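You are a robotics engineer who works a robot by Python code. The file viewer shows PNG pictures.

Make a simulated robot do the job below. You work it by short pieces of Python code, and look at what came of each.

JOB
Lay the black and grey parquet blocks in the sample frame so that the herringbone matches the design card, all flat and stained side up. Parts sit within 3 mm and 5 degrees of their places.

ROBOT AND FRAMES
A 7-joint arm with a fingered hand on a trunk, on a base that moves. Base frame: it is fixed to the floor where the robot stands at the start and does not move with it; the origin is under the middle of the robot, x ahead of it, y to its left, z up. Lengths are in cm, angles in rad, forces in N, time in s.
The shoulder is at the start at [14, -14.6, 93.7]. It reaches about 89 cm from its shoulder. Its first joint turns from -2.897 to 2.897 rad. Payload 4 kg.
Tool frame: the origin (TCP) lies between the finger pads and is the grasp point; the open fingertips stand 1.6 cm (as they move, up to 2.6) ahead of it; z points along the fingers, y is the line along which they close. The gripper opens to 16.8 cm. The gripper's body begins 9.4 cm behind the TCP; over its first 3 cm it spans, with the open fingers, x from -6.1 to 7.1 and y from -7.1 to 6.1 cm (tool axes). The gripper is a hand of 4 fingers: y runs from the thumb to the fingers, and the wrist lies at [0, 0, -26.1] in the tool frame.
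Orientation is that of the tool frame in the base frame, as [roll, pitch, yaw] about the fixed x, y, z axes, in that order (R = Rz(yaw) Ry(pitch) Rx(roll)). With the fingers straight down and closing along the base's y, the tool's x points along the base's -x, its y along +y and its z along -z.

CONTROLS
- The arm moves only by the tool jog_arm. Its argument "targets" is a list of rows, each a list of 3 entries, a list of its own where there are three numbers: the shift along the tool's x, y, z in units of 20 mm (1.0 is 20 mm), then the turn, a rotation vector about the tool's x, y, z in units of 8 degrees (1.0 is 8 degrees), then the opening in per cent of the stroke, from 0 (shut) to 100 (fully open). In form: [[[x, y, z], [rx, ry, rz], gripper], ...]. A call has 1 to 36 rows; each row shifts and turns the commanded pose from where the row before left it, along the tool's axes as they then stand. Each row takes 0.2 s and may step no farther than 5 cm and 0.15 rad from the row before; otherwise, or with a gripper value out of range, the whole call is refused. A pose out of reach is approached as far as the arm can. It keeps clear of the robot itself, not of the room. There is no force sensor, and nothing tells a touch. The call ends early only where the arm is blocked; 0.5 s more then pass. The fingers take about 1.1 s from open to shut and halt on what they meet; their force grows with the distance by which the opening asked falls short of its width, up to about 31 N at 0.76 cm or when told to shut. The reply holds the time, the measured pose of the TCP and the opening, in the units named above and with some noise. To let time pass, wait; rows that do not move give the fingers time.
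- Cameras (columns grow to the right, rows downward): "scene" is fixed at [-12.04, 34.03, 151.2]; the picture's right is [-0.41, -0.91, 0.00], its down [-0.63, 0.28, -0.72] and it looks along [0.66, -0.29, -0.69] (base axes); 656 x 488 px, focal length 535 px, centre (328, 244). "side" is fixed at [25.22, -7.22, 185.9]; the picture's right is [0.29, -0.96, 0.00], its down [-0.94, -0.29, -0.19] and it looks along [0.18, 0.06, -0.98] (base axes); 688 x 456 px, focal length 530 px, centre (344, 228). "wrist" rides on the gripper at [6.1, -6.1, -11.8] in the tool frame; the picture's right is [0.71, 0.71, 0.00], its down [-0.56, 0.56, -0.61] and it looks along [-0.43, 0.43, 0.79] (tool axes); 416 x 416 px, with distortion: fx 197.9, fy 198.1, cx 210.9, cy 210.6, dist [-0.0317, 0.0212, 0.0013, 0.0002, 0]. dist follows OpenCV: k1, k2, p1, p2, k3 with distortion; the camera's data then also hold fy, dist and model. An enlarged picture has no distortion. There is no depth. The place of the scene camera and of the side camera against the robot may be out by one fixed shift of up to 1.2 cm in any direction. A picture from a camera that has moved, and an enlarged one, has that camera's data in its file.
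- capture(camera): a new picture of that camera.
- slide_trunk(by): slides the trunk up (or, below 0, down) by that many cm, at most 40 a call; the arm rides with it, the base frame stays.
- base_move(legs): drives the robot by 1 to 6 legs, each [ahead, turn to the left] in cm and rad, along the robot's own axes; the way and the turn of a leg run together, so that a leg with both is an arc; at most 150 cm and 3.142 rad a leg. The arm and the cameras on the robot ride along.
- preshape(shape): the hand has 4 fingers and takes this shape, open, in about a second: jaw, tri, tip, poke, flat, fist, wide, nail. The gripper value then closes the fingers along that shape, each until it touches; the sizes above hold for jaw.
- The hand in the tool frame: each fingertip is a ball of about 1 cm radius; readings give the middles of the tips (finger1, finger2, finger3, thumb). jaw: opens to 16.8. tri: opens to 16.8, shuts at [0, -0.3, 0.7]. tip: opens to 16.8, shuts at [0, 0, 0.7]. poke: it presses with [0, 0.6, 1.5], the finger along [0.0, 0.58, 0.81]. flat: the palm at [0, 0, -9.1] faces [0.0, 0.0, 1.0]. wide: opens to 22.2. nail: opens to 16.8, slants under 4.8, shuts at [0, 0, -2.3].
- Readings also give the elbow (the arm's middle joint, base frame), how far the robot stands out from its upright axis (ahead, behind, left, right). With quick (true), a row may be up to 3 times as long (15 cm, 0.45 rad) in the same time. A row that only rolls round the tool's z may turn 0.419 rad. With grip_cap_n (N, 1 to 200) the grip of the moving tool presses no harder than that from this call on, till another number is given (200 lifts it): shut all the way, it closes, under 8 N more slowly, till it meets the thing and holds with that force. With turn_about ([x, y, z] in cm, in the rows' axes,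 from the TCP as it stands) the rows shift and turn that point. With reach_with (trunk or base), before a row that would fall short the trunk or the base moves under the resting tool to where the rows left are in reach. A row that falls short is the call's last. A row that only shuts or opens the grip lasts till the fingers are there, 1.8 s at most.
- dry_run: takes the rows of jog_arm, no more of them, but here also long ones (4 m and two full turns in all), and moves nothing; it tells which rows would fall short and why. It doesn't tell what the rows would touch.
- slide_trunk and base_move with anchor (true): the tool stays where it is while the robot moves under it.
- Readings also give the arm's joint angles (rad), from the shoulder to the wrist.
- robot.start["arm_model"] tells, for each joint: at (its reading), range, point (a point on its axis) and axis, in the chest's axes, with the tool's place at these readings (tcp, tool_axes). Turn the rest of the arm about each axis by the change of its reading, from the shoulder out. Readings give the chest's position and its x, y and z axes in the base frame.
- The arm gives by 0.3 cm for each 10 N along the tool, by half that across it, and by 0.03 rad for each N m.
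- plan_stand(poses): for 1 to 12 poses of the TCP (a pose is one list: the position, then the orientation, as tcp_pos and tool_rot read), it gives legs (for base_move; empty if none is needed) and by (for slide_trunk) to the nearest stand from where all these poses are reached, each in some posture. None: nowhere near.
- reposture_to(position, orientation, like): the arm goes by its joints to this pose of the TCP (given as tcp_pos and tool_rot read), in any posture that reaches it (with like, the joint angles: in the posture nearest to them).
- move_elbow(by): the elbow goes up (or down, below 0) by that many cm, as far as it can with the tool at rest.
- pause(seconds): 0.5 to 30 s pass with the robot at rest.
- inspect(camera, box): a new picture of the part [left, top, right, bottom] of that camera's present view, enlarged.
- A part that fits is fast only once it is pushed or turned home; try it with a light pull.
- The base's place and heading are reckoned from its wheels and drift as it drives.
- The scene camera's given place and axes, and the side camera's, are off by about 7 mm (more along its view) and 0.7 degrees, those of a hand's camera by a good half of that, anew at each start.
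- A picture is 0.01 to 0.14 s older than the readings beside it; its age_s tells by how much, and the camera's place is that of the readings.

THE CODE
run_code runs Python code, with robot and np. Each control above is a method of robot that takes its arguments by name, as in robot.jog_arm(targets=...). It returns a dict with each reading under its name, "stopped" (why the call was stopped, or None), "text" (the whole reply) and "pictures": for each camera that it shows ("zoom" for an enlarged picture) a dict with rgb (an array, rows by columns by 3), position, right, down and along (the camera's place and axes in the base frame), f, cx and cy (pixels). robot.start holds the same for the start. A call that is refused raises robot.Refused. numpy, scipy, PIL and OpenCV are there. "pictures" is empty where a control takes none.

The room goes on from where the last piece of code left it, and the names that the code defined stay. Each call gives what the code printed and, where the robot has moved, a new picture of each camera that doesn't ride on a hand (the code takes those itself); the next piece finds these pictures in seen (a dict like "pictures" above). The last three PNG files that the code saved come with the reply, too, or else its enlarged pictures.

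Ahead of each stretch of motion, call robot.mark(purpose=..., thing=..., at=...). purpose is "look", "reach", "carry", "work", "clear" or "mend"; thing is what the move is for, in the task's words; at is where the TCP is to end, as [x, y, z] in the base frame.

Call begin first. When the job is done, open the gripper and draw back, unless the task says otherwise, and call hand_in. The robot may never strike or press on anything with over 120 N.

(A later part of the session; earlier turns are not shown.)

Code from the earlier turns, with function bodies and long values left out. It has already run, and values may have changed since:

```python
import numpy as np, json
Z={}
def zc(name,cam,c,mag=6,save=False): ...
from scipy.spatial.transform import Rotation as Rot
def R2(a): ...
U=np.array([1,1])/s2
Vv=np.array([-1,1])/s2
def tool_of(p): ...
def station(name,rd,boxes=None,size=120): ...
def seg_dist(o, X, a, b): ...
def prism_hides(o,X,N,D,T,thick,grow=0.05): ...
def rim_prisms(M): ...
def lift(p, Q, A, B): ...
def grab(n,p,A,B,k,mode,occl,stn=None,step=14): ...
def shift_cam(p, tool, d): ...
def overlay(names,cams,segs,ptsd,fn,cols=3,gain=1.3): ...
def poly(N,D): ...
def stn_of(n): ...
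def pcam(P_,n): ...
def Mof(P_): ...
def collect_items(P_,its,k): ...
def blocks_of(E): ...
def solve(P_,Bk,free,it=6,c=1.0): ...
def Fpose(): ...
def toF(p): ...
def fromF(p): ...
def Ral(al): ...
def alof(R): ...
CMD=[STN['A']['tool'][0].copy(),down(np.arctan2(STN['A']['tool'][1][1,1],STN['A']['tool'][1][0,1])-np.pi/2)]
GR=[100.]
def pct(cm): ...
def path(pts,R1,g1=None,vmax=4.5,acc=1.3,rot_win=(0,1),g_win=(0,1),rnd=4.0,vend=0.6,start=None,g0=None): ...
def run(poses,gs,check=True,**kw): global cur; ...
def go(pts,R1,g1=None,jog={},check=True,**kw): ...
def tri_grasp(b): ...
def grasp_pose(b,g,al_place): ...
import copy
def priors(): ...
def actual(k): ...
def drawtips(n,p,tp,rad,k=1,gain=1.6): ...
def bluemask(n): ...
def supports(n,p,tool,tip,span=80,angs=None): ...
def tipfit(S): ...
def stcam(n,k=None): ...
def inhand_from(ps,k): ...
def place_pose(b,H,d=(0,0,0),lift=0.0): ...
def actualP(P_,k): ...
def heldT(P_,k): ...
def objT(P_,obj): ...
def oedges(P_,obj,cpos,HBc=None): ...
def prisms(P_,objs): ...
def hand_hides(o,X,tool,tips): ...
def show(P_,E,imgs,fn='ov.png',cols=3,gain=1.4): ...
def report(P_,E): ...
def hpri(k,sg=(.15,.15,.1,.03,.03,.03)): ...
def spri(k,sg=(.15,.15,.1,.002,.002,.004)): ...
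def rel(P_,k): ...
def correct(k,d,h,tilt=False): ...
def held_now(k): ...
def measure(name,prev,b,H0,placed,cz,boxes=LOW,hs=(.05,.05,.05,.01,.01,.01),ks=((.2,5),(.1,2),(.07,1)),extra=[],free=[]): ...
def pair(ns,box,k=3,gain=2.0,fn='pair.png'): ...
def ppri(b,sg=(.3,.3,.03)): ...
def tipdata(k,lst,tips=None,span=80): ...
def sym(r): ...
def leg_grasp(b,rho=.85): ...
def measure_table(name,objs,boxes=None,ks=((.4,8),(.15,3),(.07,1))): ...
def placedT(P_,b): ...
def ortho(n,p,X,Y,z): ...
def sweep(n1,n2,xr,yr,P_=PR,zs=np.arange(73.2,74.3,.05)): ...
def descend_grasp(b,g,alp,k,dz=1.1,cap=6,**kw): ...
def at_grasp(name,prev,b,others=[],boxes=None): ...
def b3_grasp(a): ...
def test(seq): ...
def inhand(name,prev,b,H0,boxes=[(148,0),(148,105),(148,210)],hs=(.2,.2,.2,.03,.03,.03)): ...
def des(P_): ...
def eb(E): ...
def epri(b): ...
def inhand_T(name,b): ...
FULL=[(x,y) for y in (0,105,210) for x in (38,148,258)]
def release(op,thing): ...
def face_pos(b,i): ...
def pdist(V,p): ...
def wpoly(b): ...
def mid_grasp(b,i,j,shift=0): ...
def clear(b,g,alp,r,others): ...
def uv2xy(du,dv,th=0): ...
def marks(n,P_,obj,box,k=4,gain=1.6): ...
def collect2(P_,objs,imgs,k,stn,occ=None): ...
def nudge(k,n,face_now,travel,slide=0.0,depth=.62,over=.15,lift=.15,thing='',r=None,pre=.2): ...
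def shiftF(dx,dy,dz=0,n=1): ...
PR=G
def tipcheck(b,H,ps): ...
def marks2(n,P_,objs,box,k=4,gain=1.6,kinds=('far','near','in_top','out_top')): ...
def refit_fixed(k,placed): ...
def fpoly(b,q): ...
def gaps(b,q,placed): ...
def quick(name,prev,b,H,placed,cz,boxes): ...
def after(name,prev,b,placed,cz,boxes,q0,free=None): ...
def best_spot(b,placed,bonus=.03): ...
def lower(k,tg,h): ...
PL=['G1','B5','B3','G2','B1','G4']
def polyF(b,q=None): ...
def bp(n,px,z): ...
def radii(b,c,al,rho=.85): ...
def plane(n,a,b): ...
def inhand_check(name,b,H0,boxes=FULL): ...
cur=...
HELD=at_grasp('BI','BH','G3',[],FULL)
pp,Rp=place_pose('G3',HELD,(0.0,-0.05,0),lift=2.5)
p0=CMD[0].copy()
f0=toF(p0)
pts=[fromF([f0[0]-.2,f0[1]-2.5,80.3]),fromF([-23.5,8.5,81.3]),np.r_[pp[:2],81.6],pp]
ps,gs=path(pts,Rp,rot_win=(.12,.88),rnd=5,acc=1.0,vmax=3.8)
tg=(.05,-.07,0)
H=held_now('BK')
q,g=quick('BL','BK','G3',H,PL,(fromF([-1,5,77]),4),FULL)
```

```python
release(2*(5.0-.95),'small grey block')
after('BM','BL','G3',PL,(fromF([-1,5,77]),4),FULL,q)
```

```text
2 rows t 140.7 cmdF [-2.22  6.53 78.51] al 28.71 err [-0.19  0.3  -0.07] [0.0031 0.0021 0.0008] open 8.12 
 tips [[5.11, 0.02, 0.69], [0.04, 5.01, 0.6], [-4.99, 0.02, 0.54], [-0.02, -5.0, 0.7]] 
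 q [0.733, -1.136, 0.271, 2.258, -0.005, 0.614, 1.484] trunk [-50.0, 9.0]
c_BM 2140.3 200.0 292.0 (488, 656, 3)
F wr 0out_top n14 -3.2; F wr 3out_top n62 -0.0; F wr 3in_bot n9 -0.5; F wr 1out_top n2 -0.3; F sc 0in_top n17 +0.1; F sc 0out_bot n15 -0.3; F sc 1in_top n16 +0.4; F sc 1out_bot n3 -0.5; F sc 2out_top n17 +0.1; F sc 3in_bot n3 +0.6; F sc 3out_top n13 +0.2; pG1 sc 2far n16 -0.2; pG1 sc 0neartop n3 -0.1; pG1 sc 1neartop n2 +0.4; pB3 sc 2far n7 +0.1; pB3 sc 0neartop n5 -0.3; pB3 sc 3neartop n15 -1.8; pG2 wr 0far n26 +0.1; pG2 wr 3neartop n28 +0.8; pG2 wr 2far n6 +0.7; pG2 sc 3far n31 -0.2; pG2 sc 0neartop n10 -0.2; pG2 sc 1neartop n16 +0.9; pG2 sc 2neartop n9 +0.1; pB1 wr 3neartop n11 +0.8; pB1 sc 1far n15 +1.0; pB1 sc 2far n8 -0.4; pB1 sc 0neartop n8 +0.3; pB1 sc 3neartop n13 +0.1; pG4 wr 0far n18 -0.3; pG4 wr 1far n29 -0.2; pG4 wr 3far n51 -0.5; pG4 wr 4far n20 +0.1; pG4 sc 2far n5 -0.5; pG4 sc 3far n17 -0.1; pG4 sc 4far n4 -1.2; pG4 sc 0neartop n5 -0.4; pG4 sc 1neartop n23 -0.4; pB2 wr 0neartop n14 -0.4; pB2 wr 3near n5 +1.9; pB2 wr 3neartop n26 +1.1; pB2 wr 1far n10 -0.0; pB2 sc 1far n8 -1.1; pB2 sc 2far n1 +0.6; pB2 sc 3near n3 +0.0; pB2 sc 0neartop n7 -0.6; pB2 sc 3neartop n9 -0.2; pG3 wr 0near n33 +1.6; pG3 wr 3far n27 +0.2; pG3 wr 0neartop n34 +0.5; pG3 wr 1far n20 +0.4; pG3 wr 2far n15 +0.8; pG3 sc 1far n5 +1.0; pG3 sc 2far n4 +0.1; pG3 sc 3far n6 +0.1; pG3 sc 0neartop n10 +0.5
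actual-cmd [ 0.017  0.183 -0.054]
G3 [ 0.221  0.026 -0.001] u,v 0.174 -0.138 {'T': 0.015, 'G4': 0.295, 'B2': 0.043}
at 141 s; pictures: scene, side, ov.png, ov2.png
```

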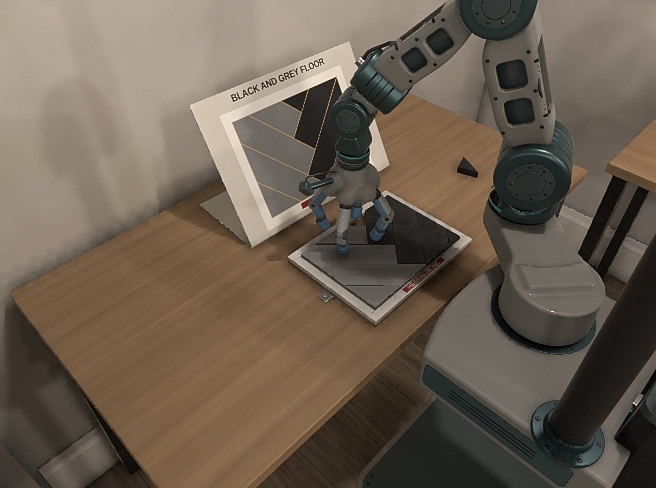

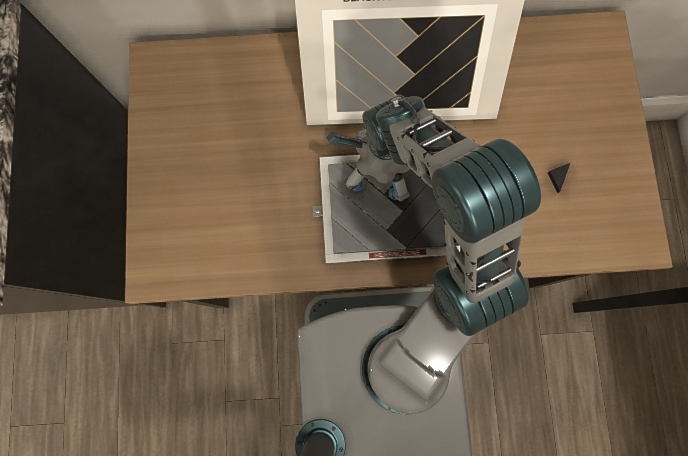

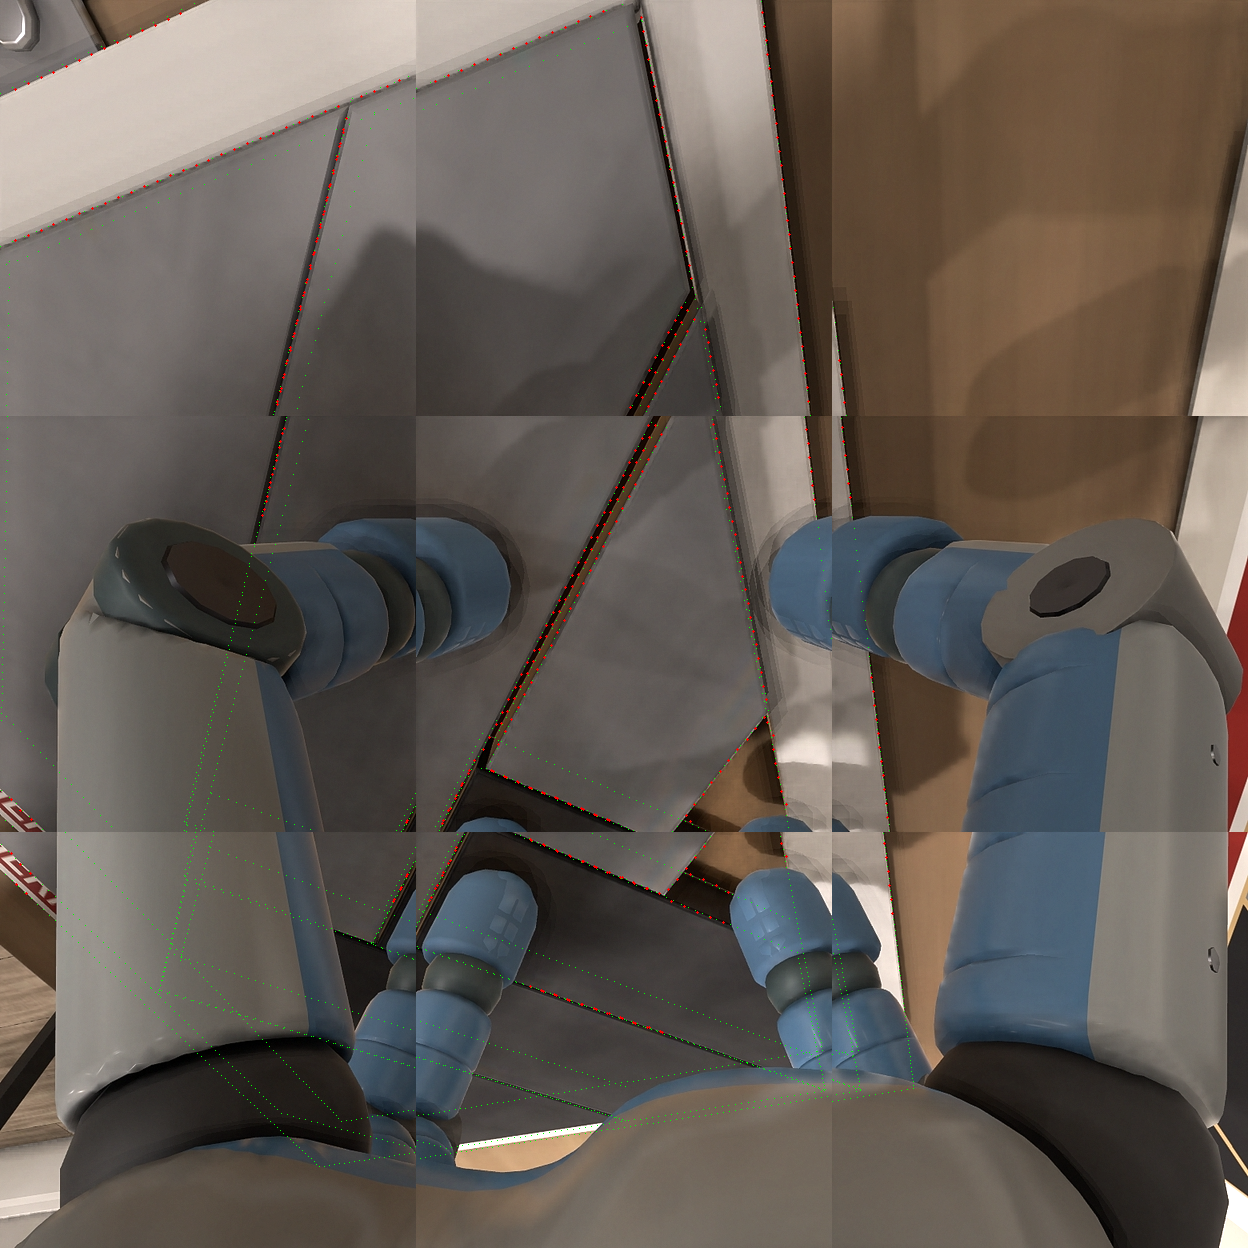

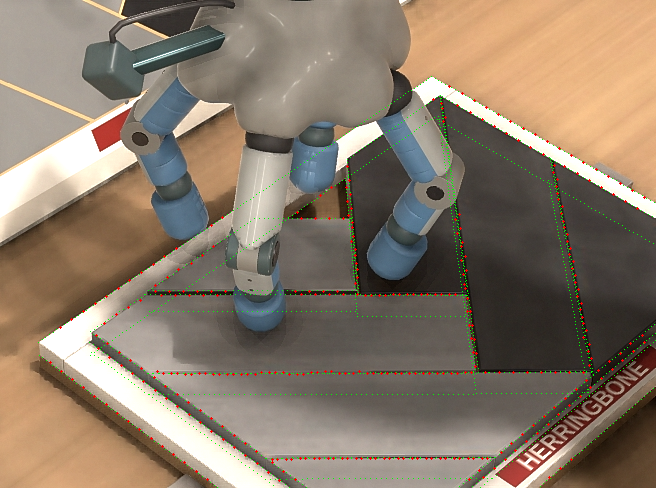

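```python
k='BM';pa,Ra=actual(k);r=cur['opening']/2+.95
S=np.c_[np.array([[1,0],[0,1],[-1,0],[0,-1]])*(r+.3),np.full(4,1.05)];top=PR['z'][2]+.81
def tipsF(p,R):
    W=toF(p+S@R.T);return np.c_[W[:,:2]@U,W[:,:2]@Vv,W[:,2]-1.15-top].round(2).tolist()
print(tipsF(pa,Ra))
R0_=CMD[1];ex,ey=R0_[:,0],R0_[:,1];gdir=ey*1.14/(2*(r+.3))+ex*.42/(2*(r+.3))
rv=np.cross([0,0,1],gdir);R1=Rot.from_rotvec(rv).as_matrix()@R0_;Rh=Rot.from_rotvec(rv*.6).as_matrix()@R0_
n,fp=face_pos('G3',2);print(n,fp);reach=np.sqrt(1.15**2-(1.15-.62+.07)**2)
def Puv(u,v,z): return fromF(np.r_[u*U+v*Vv,z])
c0=pa+Ra@S[1];zc_=top-.62+1.15
c1=Puv(fp+reach+.25,6.0,zc_);c2=Puv(fp+reach-.29-.33,6.17,zc_)
off=pa-CMD[0];dR=Ra@R0_.T
def cmd(c,R): return (c-dR@R@S[1]-off,R)
ps=[tuple(CMD),cmd(c0*.5+c1*.5,Rh),cmd(c1,R1)]+[cmd(c1+(c2-c1)*f,R1) for f in (.4,.75,1)]
for p,R in ps: print(tipsF(p+off,dR@R),toF(p+off+dR@R@S[0]).round(2))
```

```text
[[4.45, 11.48, 0.09], [8.08, 4.91, 0.02], [1.51, 1.27, 0.04], [-2.12, 7.84, 0.11]]
[0.70710678 0.70710678] 5.7877275380177515
[[4.45, 11.48, 0.09], [8.08, 4.91, 0.02], [1.51, 1.27, 0.04], [-2.12, 7.84, 0.11]] [-4.97 11.26 77.43]
[[3.93, 12.02, -0.02], [7.55, 5.45, -0.3], [1.0, 1.82, 0.19], [-2.63, 8.39, 0.47]] [-5.73 11.28 77.33]
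[[3.41, 12.57, -0.19], [7.02, 6.0, -0.62], [0.5, 2.36, 0.18], [-3.11, 8.93, 0.6]] [-6.48 11.3  77.15]
[[3.06, 12.64, -0.19], [6.67, 6.07, -0.62], [0.15, 2.43, 0.18], [-3.46, 9.0, 0.6]] [-6.77 11.1  77.15]
[[2.75, 12.7, -0.19], [6.37, 6.13, -0.62], [-0.16, 2.49, 0.18], [-3.77, 9.06, 0.6]] [-7.03 10.93 77.15]
[[2.54, 12.74, -0.19], [6.15, 6.17, -0.62], [-0.37, 2.53, 0.18], [-3.98, 9.1, 0.6]] [-7.21 10.8  77.15]
at 141 s; pictures: none, as the robot has not moved
```

```python
robot.mark(purpose='work',thing='small grey block',at=ps[-1][0].round(1).tolist())
run(ps,[GR[0]]*5)
q0=np.r_[-.11*U-.08*Vv,-.002]
after('BN','BM','G3',PL,(fromF([-1,5,77]),4),FULL,q0)
```

```text
5 rows t 142.0 cmdF [-4.38  6.17 78.43] al 28.59 err [-0.22  0.29 -0.07] [ 0.0027 -0.0007 -0.0064] open 8.12 
 tips [[5.11, 0.02, 0.69], [-0.04, 5.07, 0.58], [-4.99, 0.02, 0.54], [-0.02, -5.0, 0.7]] 
 q [0.716, -1.07, 0.319, 2.196, -0.131, 0.674, 1.517] trunk [-50.0, 9.0]
c_BN 2140.3 200.0 292.0 (488, 656, 3)
F wr 0out_top n57 -1.9; F wr 3out_top n56 +0.1; F wr 3in_bot n3 +0.5; F sc 0in_top n17 +0.1; F sc 0out_bot n15 -0.3; F sc 1in_top n16 +0.4; F sc 1out_bot n3 -0.6; F sc 2out_top n17 +0.1; F sc 3in_bot n1 +0.4; F sc 3out_top n10 +0.1; pG1 wr 0far n14 +0.1; pG1 wr 2neartop n7 +0.2; pG1 sc 2far n16 -0.2; pG1 sc 0neartop n3 -0.1; pG1 sc 1neartop n2 +0.5; pB3 sc 2far n7 +0.1; pB3 sc 0neartop n5 -0.2; pB3 sc 3neartop n15 -1.7; pG2 wr 0far n26 +1.4; pG2 wr 1far n4 -0.6; pG2 wr 3neartop n24 +0.2; pG2 sc 3far n31 -0.2; pG2 sc 0neartop n10 -0.2; pG2 sc 1neartop n16 +0.9; pG2 sc 2neartop n9 +0.1; pB1 wr 3neartop n4 -0.9; pB1 sc 1far n15 +1.0; pB1 sc 2far n8 -0.4; pB1 sc 0neartop n8 +0.3; pB1 sc 3neartop n19 -1.8; pG4 wr 1far n23 +0.5; pG4 wr 0far n16 +3.0; pG4 wr 4near n6 +2.6; pG4 wr 3far n31 -0.5; pG4 sc 2far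 n5 -0.5; pG4 sc 3far n15 +0.3; pG4 sc 4far n4 +0.4; pG4 sc 0neartop n5 -0.3; pG4 sc 1neartop n22 -0.3; pB2 wr 1far n5 +1.6; pB2 wr 3near n2 +1.4; pB2 wr 3neartop n15 +0.5; pB2 sc 1far n14 +0.5; pB2 sc 2far n4 +0.6; pB2 sc 3near n3 -0.0; pB2 sc 0neartop n5 -0.8; pB2 sc 3neartop n6 -0.3; pG3 wr 1far n11 +0.1; pG3 wr 2far n9 +0.6; pG3 wr 3far n14 +0.1; pG3 wr 0neartop n28 +1.3; pG3 sc 1far n2 -0.0; pG3 sc 2far n4 +0.2; pG3 sc 3far n4 +0.2; pG3 sc 0neartop n9 +0.4
actual-cmd [ 0.108  0.042 -0.033]
G3 [-0.041 -0.074 -0.017] u,v -0.081 -0.024 {'T': 0.016, 'G4': 0.018, 'B2': 0.109}
at 142 s; pictures: scene, side, ov.png, ov2.png
```

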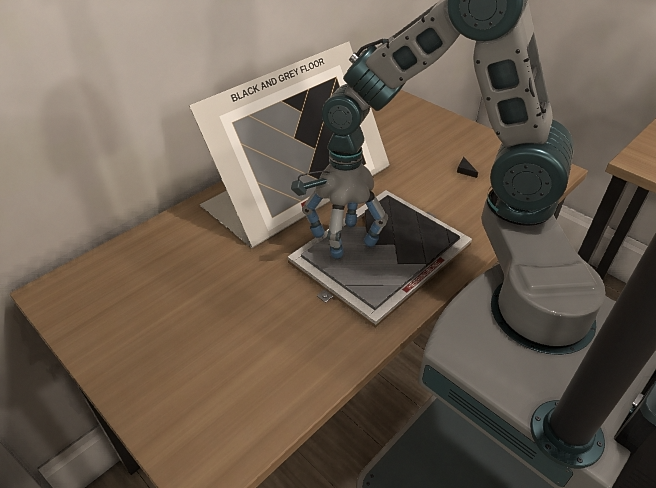

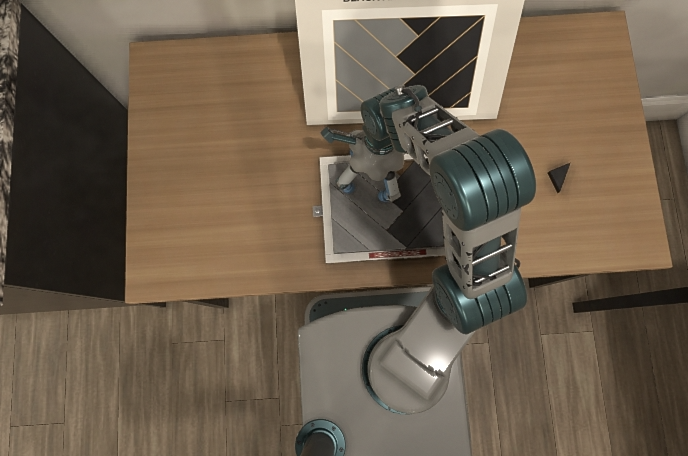

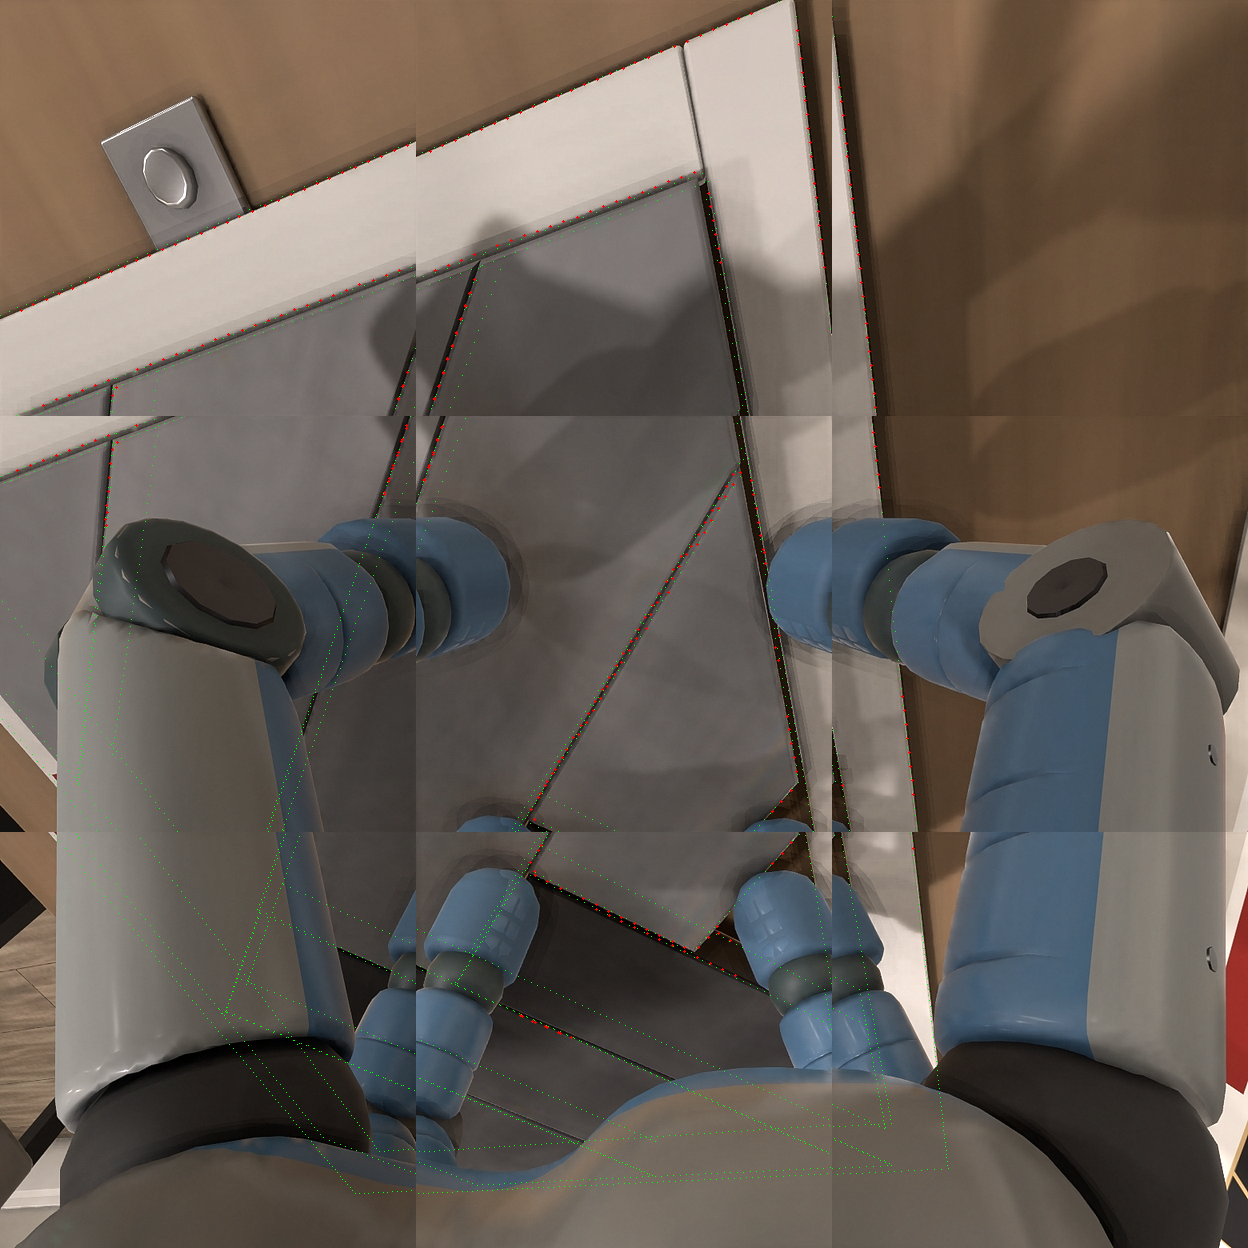

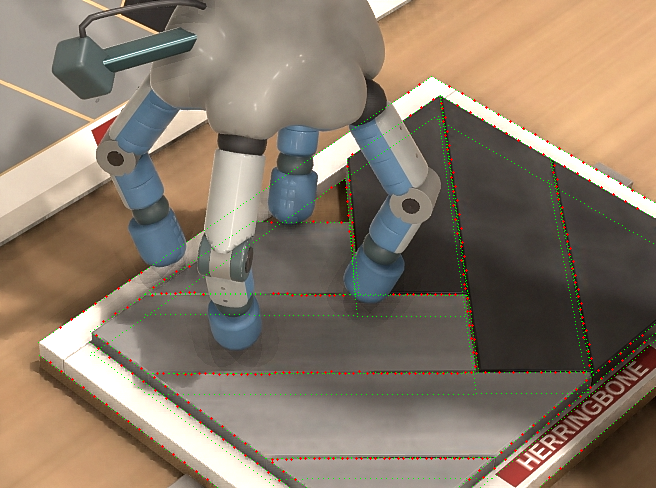

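```python
PL.append('G3')
gB4,rB4=leg_grasp('B4');print(gB4,rB4,radii('B4',gB4,135,.92).round(2))
xy,al=grasp_pose('B4',gB4,135);al=(al+180)%360-180;print(toF(xy),al)
clear('B4',gB4,135,3.6,['G3'])
p0=CMD[0].copy();back=np.r_[R2(Fpose()[1])@(U*.7),0]
pts=[p0+back+[0,0,4],np.r_[xy,82.3],np.r_[xy,79.3]]
print(test([(pts[0],28.6),(pts[1],al),(np.r_[xy,76.0],al),(np.r_[xy,81.],al),(fromF([1.9,8.5,82]),135),(fromF([1.9,8.5,78.4]),135)]))
ps,gs=path(pts,Ral(al),pct(2*(3.6-.95)),g_win=(.25,.8),rot_win=(.12,.9),rnd=4)
print(np.array([toF(p) for p,R in ps]).round(1).tolist())
robot.mark(purpose='reach',thing='black triangle block',at=np.r_[xy,76.05].round(1).tolist())
run(ps,gs)
measure_table('BO',['B4'],FULL)
zc('s_x','side',(395,185),6,True);zc('c_x','scene',(362,238),6,True)
```

```text
[-0.0076324  0.1667202] 2.6293828173679823 [2.73 2.7  2.7  2.73]
[36.2801392   4.00592012] 18.14830493908414
B4 [36.3  4. ] 18.1 [[0.53, 61.23], [0.9, 55.97], [0.9, 54.5], [0.53, 59.89]]
every row is in reach
[[-4.4, 6.2, 78.4], [-4.3, 6.3, 79.3], [-3.8, 6.5, 81.3], [-0.8, 6.5, 82.4], [3.4, 6.2, 82.4], [7.7, 5.9, 82.4], [11.9, 5.6, 82.4], [16.1, 5.3, 82.4], [20.4, 5.1, 82.4], [24.6, 4.8, 82.3], [28.8, 4.5, 82.3], [33.1, 4.2, 82.3], [35.9, 4.0, 81.6], [36.3, 4.0, 79.9], [36.3, 4.0, 79.3]]
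14 rows t 145.3 cmdF [36.28  4.01 79.3 ] al 18.15 err [-0.23  0.23 -0.03] [ 0.0064  0.0026 -0.0029] open 5.31 
 tips [[3.55, -0.04, 0.78], [0.02, 3.64, 0.61], [-3.6, 0.03, 0.57], [-0.04, -3.58, 0.69]] 
 q [1.272, -0.665, 0.504, 1.843, -0.01, 0.798, 0.663] trunk [-50.0, 9.0]
actual-cmd [-0.132  0.038 -0.075] [ 0.0058  0.0017 -0.0045] st [ 0.057 -0.212 -0.017 -0.    -0.    -0.003] sd [0.015 0.028 0.045 0.001 0.001 0.002]
B4 wr 0near n6 -0.4; B4 wr 1near n7 +0.4; B4 wr 2far n18 +0.0; B4 wr 0neartop n6 +0.6; B4 wr 1neartop n8 +0.3
s_x 3168.8 35.9 485.3 (456, 688, 3)
c_x 3220.2 120.4 277.1 (488, 656, 3)
at 145 s; pictures: scene, side, ov.png, s_x.png, c_x.png
```

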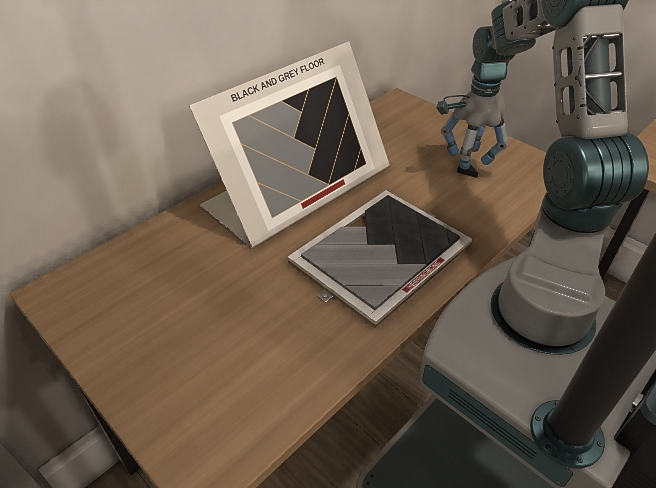

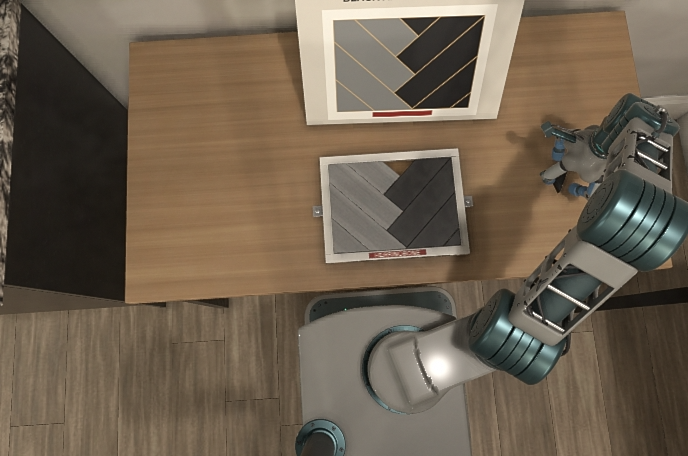

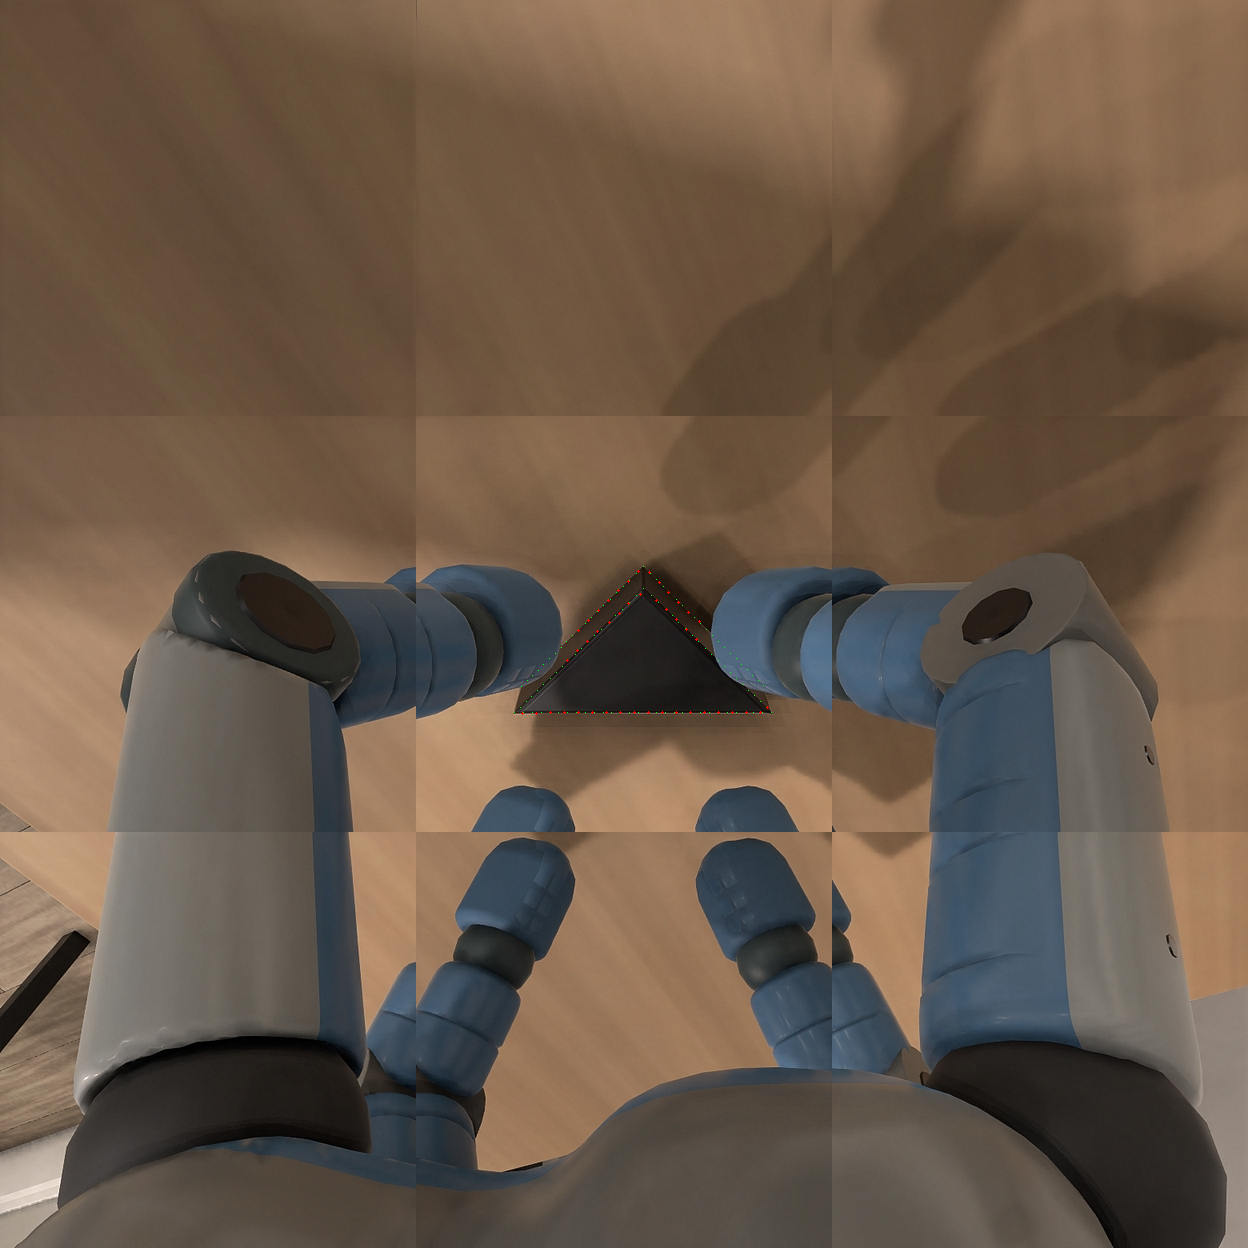

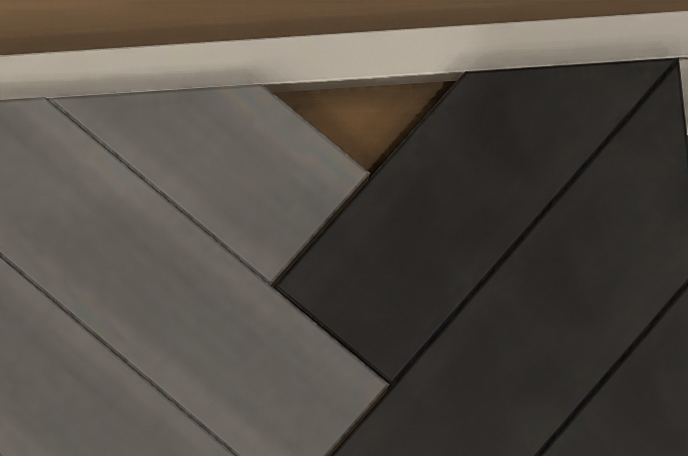

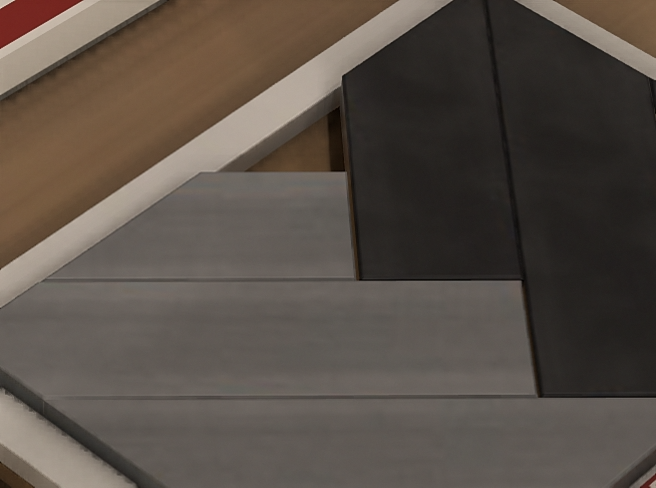

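```python
P2=copy.deepcopy(PR);old={x:PR['p'+x].copy() for x in ('G3','B2')};P2['pG3'][2]=-.006
pri=[(['p'+x],lambda P_,x=x:(P_['p'+x]-old[x])/np.array([.1,.1,.02]),False) for x in old]
for kk,c in ((.15,3),(.1,2),(.06,1)):
    E=collect2(P2,['F']+['p'+x for x in PL],['s_x','c_x'],kk,None);solve(P2,eb(E)+pri,['pG3','pB2'],c=c)
report(P2,E);print(P2['pG3'].round(3),P2['pB2'].round(3));show(P2,E,['s_x'],'ov2.png',1,1.6)
descend_grasp('B4',gB4,135,'BO',dz=.68,cap=6)
cur=robot.pause(seconds=.5);print(cur['time'],cur['fingertips'],cur['opening'])
HELD=at_grasp('BP','BO','B4',[],FULL)
```

```text
F si 3in_bot n12 +0.5; F si 3out_top n49 -0.0; F sc 0in_top n11 -0.0; F sc 0out_bot n1 -0.5; F sc 1in_top n1 +0.3; F sc 2out_top n7 +0.1; F sc 3in_bot n7 +0.7; F sc 3out_top n33 +0.0; pB3 si 3far n15 -1.5; pG2 si 3far n20 -1.3; pG2 sc 3far n42 -0.2; pG2 sc 0neartop n10 -0.8; pG2 sc 2neartop n3 -0.2; pB1 si 3far n36 -1.5; pB1 sc 2far n10 -0.4; pB1 sc 0neartop n8 +0.4; pB1 sc 3neartop n25 +1.6; pG4 si 3far n31 -0.6; pG4 si 4far n3 -1.0; pG4 si 1neartop n21 +0.8; pG4 sc 2far n8 +0.8; pG4 sc 3far n33 -0.3; pG4 sc 4far n3 -0.8; pG4 sc 0neartop n2 -0.7; pG4 sc 1neartop n34 -0.2; pB2 si 2far n15 +0.1; pB2 si 3far n20 +0.4; pB2 si 0neartop n10 -0.2; pB2 sc 1far n20 -0.2; pB2 sc 2far n9 -0.2; pB2 sc 3near n4 -0.9; pB2 sc 0neartop n11 -0.4; pB2 sc 3neartop n14 -1.2; pG3 si 2far n10 +0.0; pG3 si 3far n15 -0.1; pG3 si 0neartop n20 -1.5; pG3 si 1neartop n10 +0.4; pG3 sc 1far n7 -1.0; pG3 sc 2far n10 +0.0; pG3 sc 3far n13 +0.1; pG3 sc 0neartop n22 +1.1
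[-0.026 -0.12   0.001] [-0.043 -0.15  -0.004]
6 rows t 147.8 cmdF [36.36  4.12 76.16] al 18.41 err [-0.3   0.17 -0.18] [ 0.0064  0.0026 -0.0074] open 3.27 
 tips [[2.57, -0.02, 0.59], [-0.01, 2.58, 0.59], [-2.72, -0.03, 0.59], [-0.08, -2.26, 0.6]] 
 q [1.265, -0.656, 0.581, 1.854, -0.009, 0.709, 0.66] trunk [-50.0, 9.0]
148.3 [[2.51, -0.06, 0.66], [-0.05, 2.35, 0.42], [-2.42, -0.06, 0.41], [-0.08, -2.26, 0.6]] 3.23
reading-expected [-0.126 -0.102 -0.077]
block moved [ 0.052 -0.324  0.007] tcp above top 0.563
B4 wr 0near n3 +0.8; B4 wr 1near n3 +0.7; B4 wr 2far n8 +0.2; B4 wr 0neartop n9 +0.6; B4 wr 1neartop n5 +2.2
in hand [0.025 0.173 0.562]
at 148 s; pictures: scene, side, ov2.png, ov.png
```

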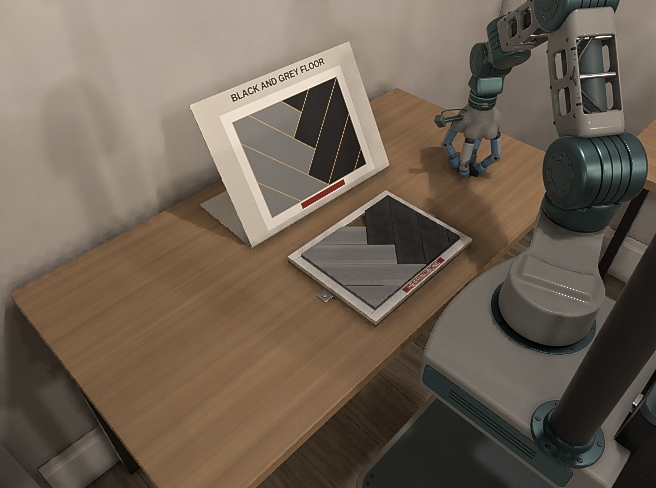

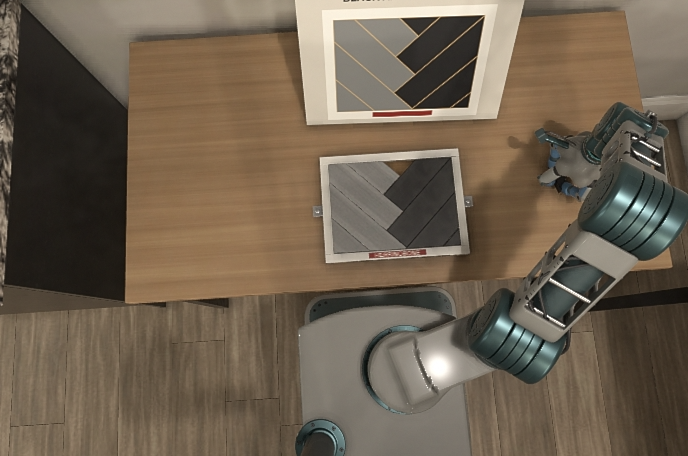

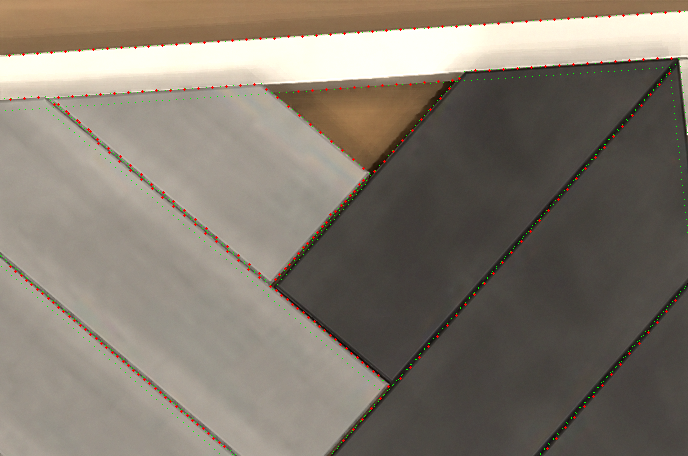

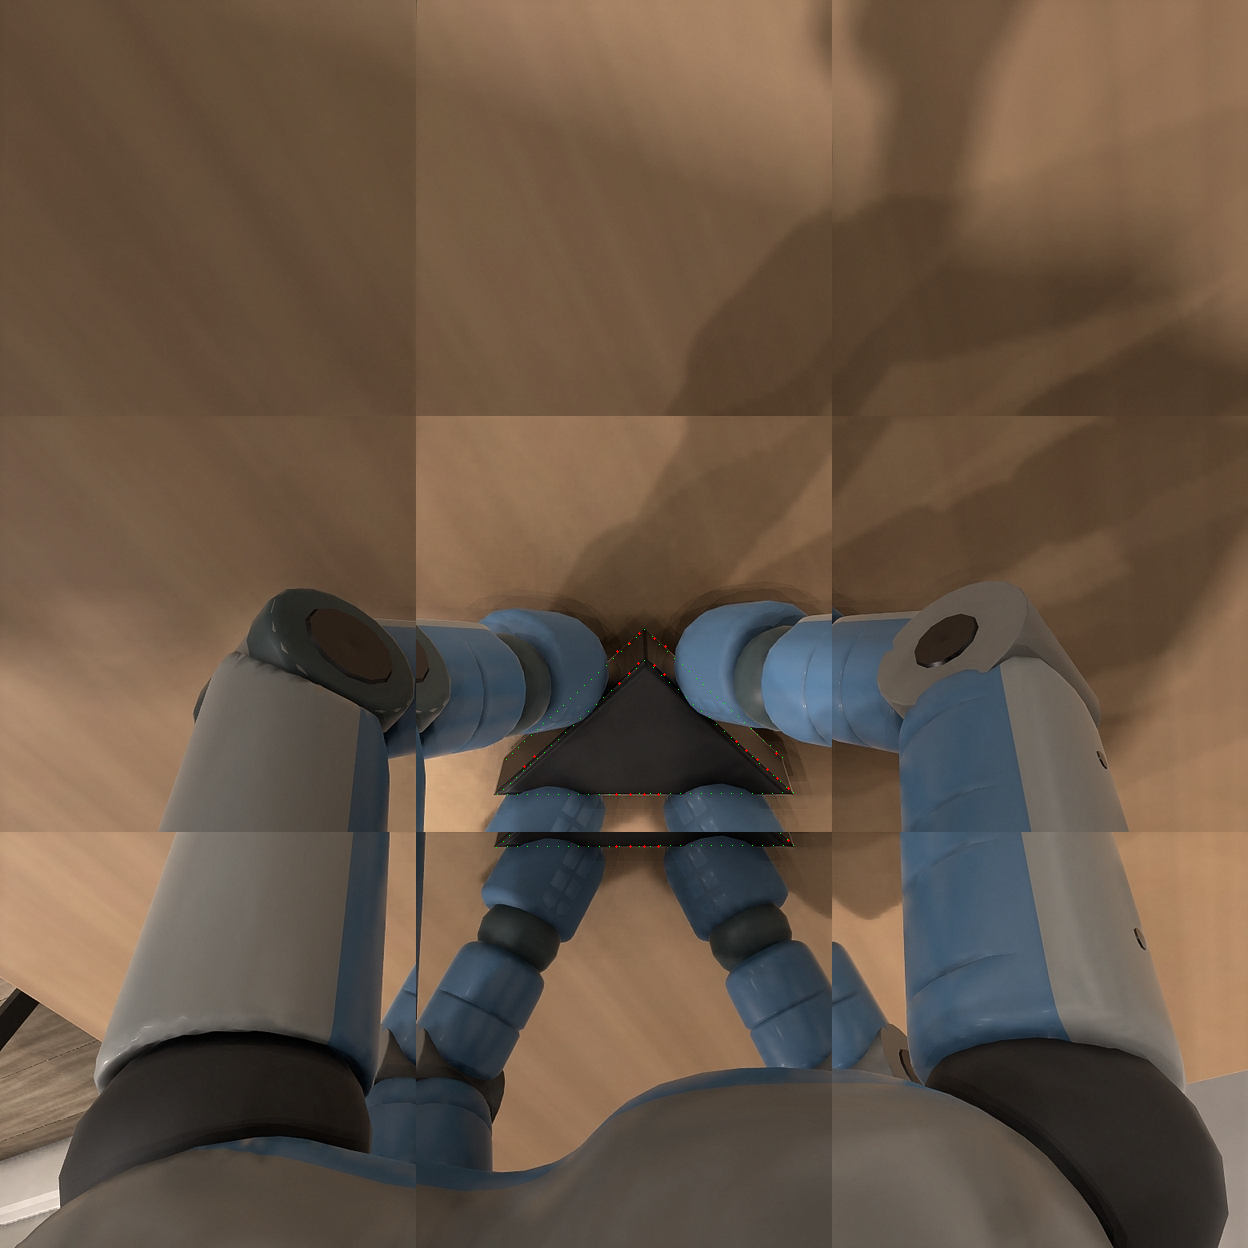

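```python
Z['wz']=robot.inspect(camera='wrist',box=[163,160,263,260])['pictures']['zoom']
zc('c_z','scene',(468,163),6);zc('s_z','side',(562,180),6)
from PIL import Image
def up(a,g=1.,s=2): return np.array(Image.fromarray(np.clip(a*g,0,255).astype('uint8')).resize((a.shape[1]*s,a.shape[0]*s),Image.LANCZOS))
Image.fromarray(up(Z['wz']['rgb'],1.5)).save('a.png');Image.fromarray(up(Z['c_z']['rgb'][100:400,170:500],1.7,3)).save('b.png');Image.fromarray(up(Z['s_z']['rgb'][80:400,170:560],1.7,2)).save('c.png')
print(robot.dry_run(targets=[[[0,0,0],[0,0,0],0]])['text'])
print(PR['eB4'],poly(*des(PR)['B4']))
```

```text
c_z 3220.2 -517.6 734.5 (488, 656, 3)
s_z 3168.8 -957.2 515.2 (456, 688, 3)
every row is in reach
fingertips at the last pose, as now bent (base frame): [[72.3, -39.6, 75.4], [71.8, -42.9, 75.5], [68.5, -42.6, 75.5], [68.9, -39.3, 75.4]]
[-0.00094162 -0.00094162 -0.00133161] [[-3.53344249  1.17610298]
 [-0.0076324  -2.34970712]
 [ 3.51817769  1.17610298]]
at 148 s; pictures: scene, side, a.png, b.png, c.png
```

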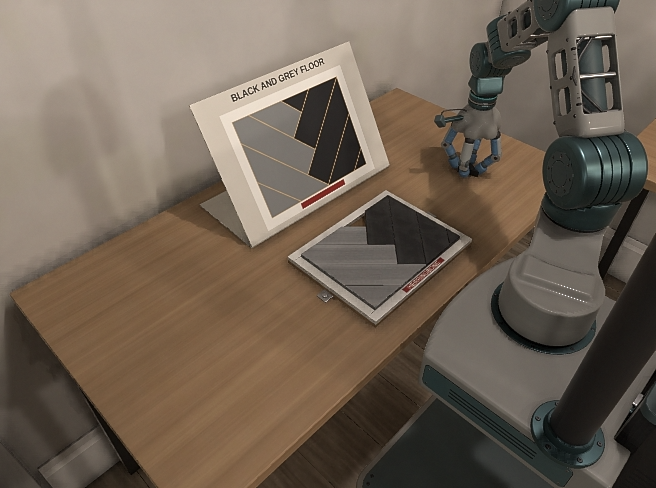

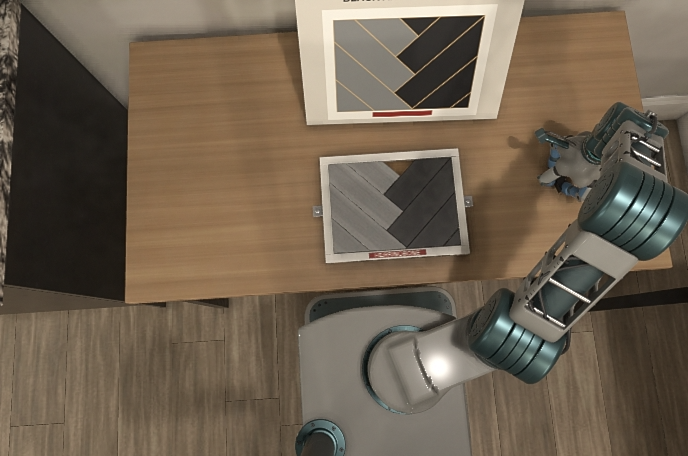

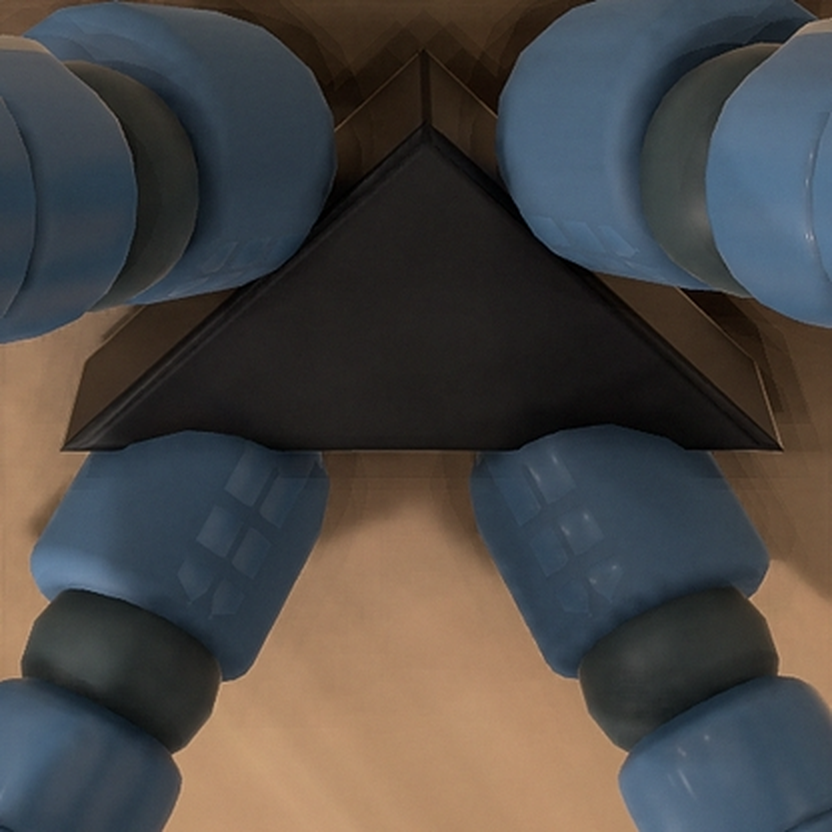

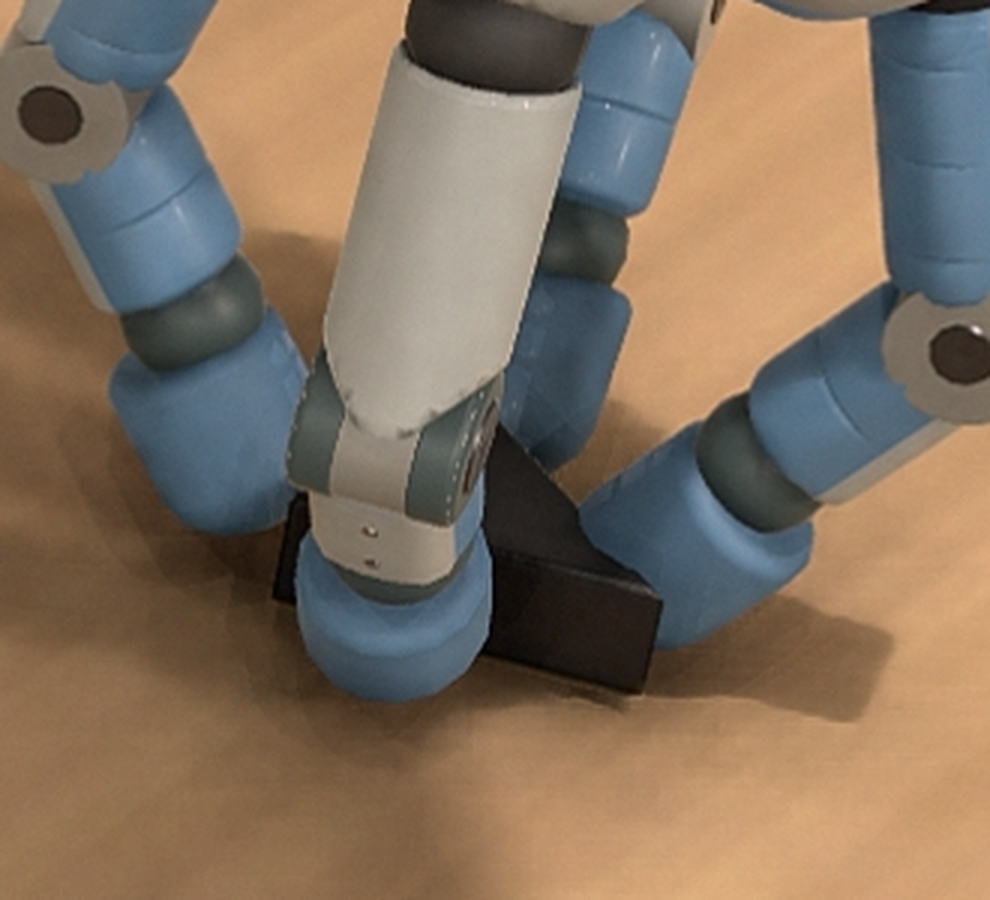

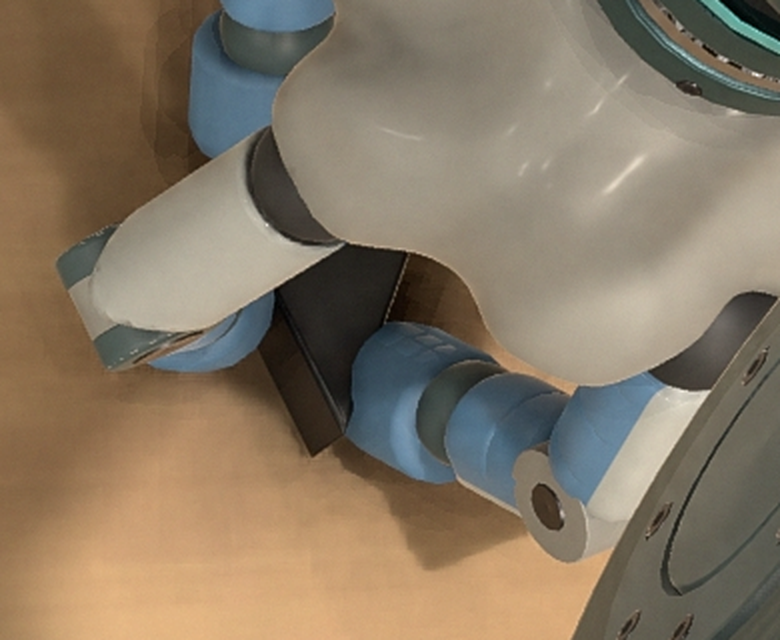

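```python
PR['pG3']=np.array([-.03,-.11,-.002]);PR['pB2']=np.array([-.047,-.18,-.003])
tg=best_spot('B4',PL,bonus=0)
pp,Rp=place_pose('B4',HELD,tg,lift=2.6)
robot.mark(purpose='carry',thing='black triangle block',at=pp.round(1).tolist())
p0=CMD[0].copy();run([tuple(CMD),tuple(CMD),(p0+[0,0,.5],CMD[1]),(p0+[0,0,1.4],CMD[1])],[0,0,0],check=False,grip_cap_n=2.5)
inhand_check('BQ','B4',HELD,[(148,105),(148,150)])
Z['wz2']=robot.inspect(camera='wrist',box=[163,160,263,260])['pictures']['zoom'];Image.fromarray(up(Z['wz2']['rgb'],1.5)).save('a.png')
```

```text
best [-0.   -0.06] {'T': 0.106, 'B2': 0.117, 'G3': 0.124}
3 rows t 149.5 cmdF [36.36  4.12 77.56] al 18.41 err [-0.36  0.12 -0.21] [ 0.0064  0.0026 -0.0074] open 3.1 
 tips [[2.45, -0.04, 0.55], [-0.05, 2.66, 0.62], [-2.56, -0.04, 0.63], [-0.05, -2.21, 0.56]] 
 q [1.265, -0.651, 0.548, 1.854, -0.01, 0.744, 0.656] trunk [-50.0, 9.0]
in hand change [-0.054  0.04  -0.059  0.005 -0.008  0.009] [0.016 0.017 0.033 0.008 0.007 0.005]
hBQ wr 0near n6 -0.3; hBQ wr 1near n6 +0.2; hBQ wr 2far n10 +0.0; hBQ wr 0neartop n16 +0.0; hBQ wr 1neartop n10 -1.4
at 149 s; pictures: scene, side, ov.png, a.png
```

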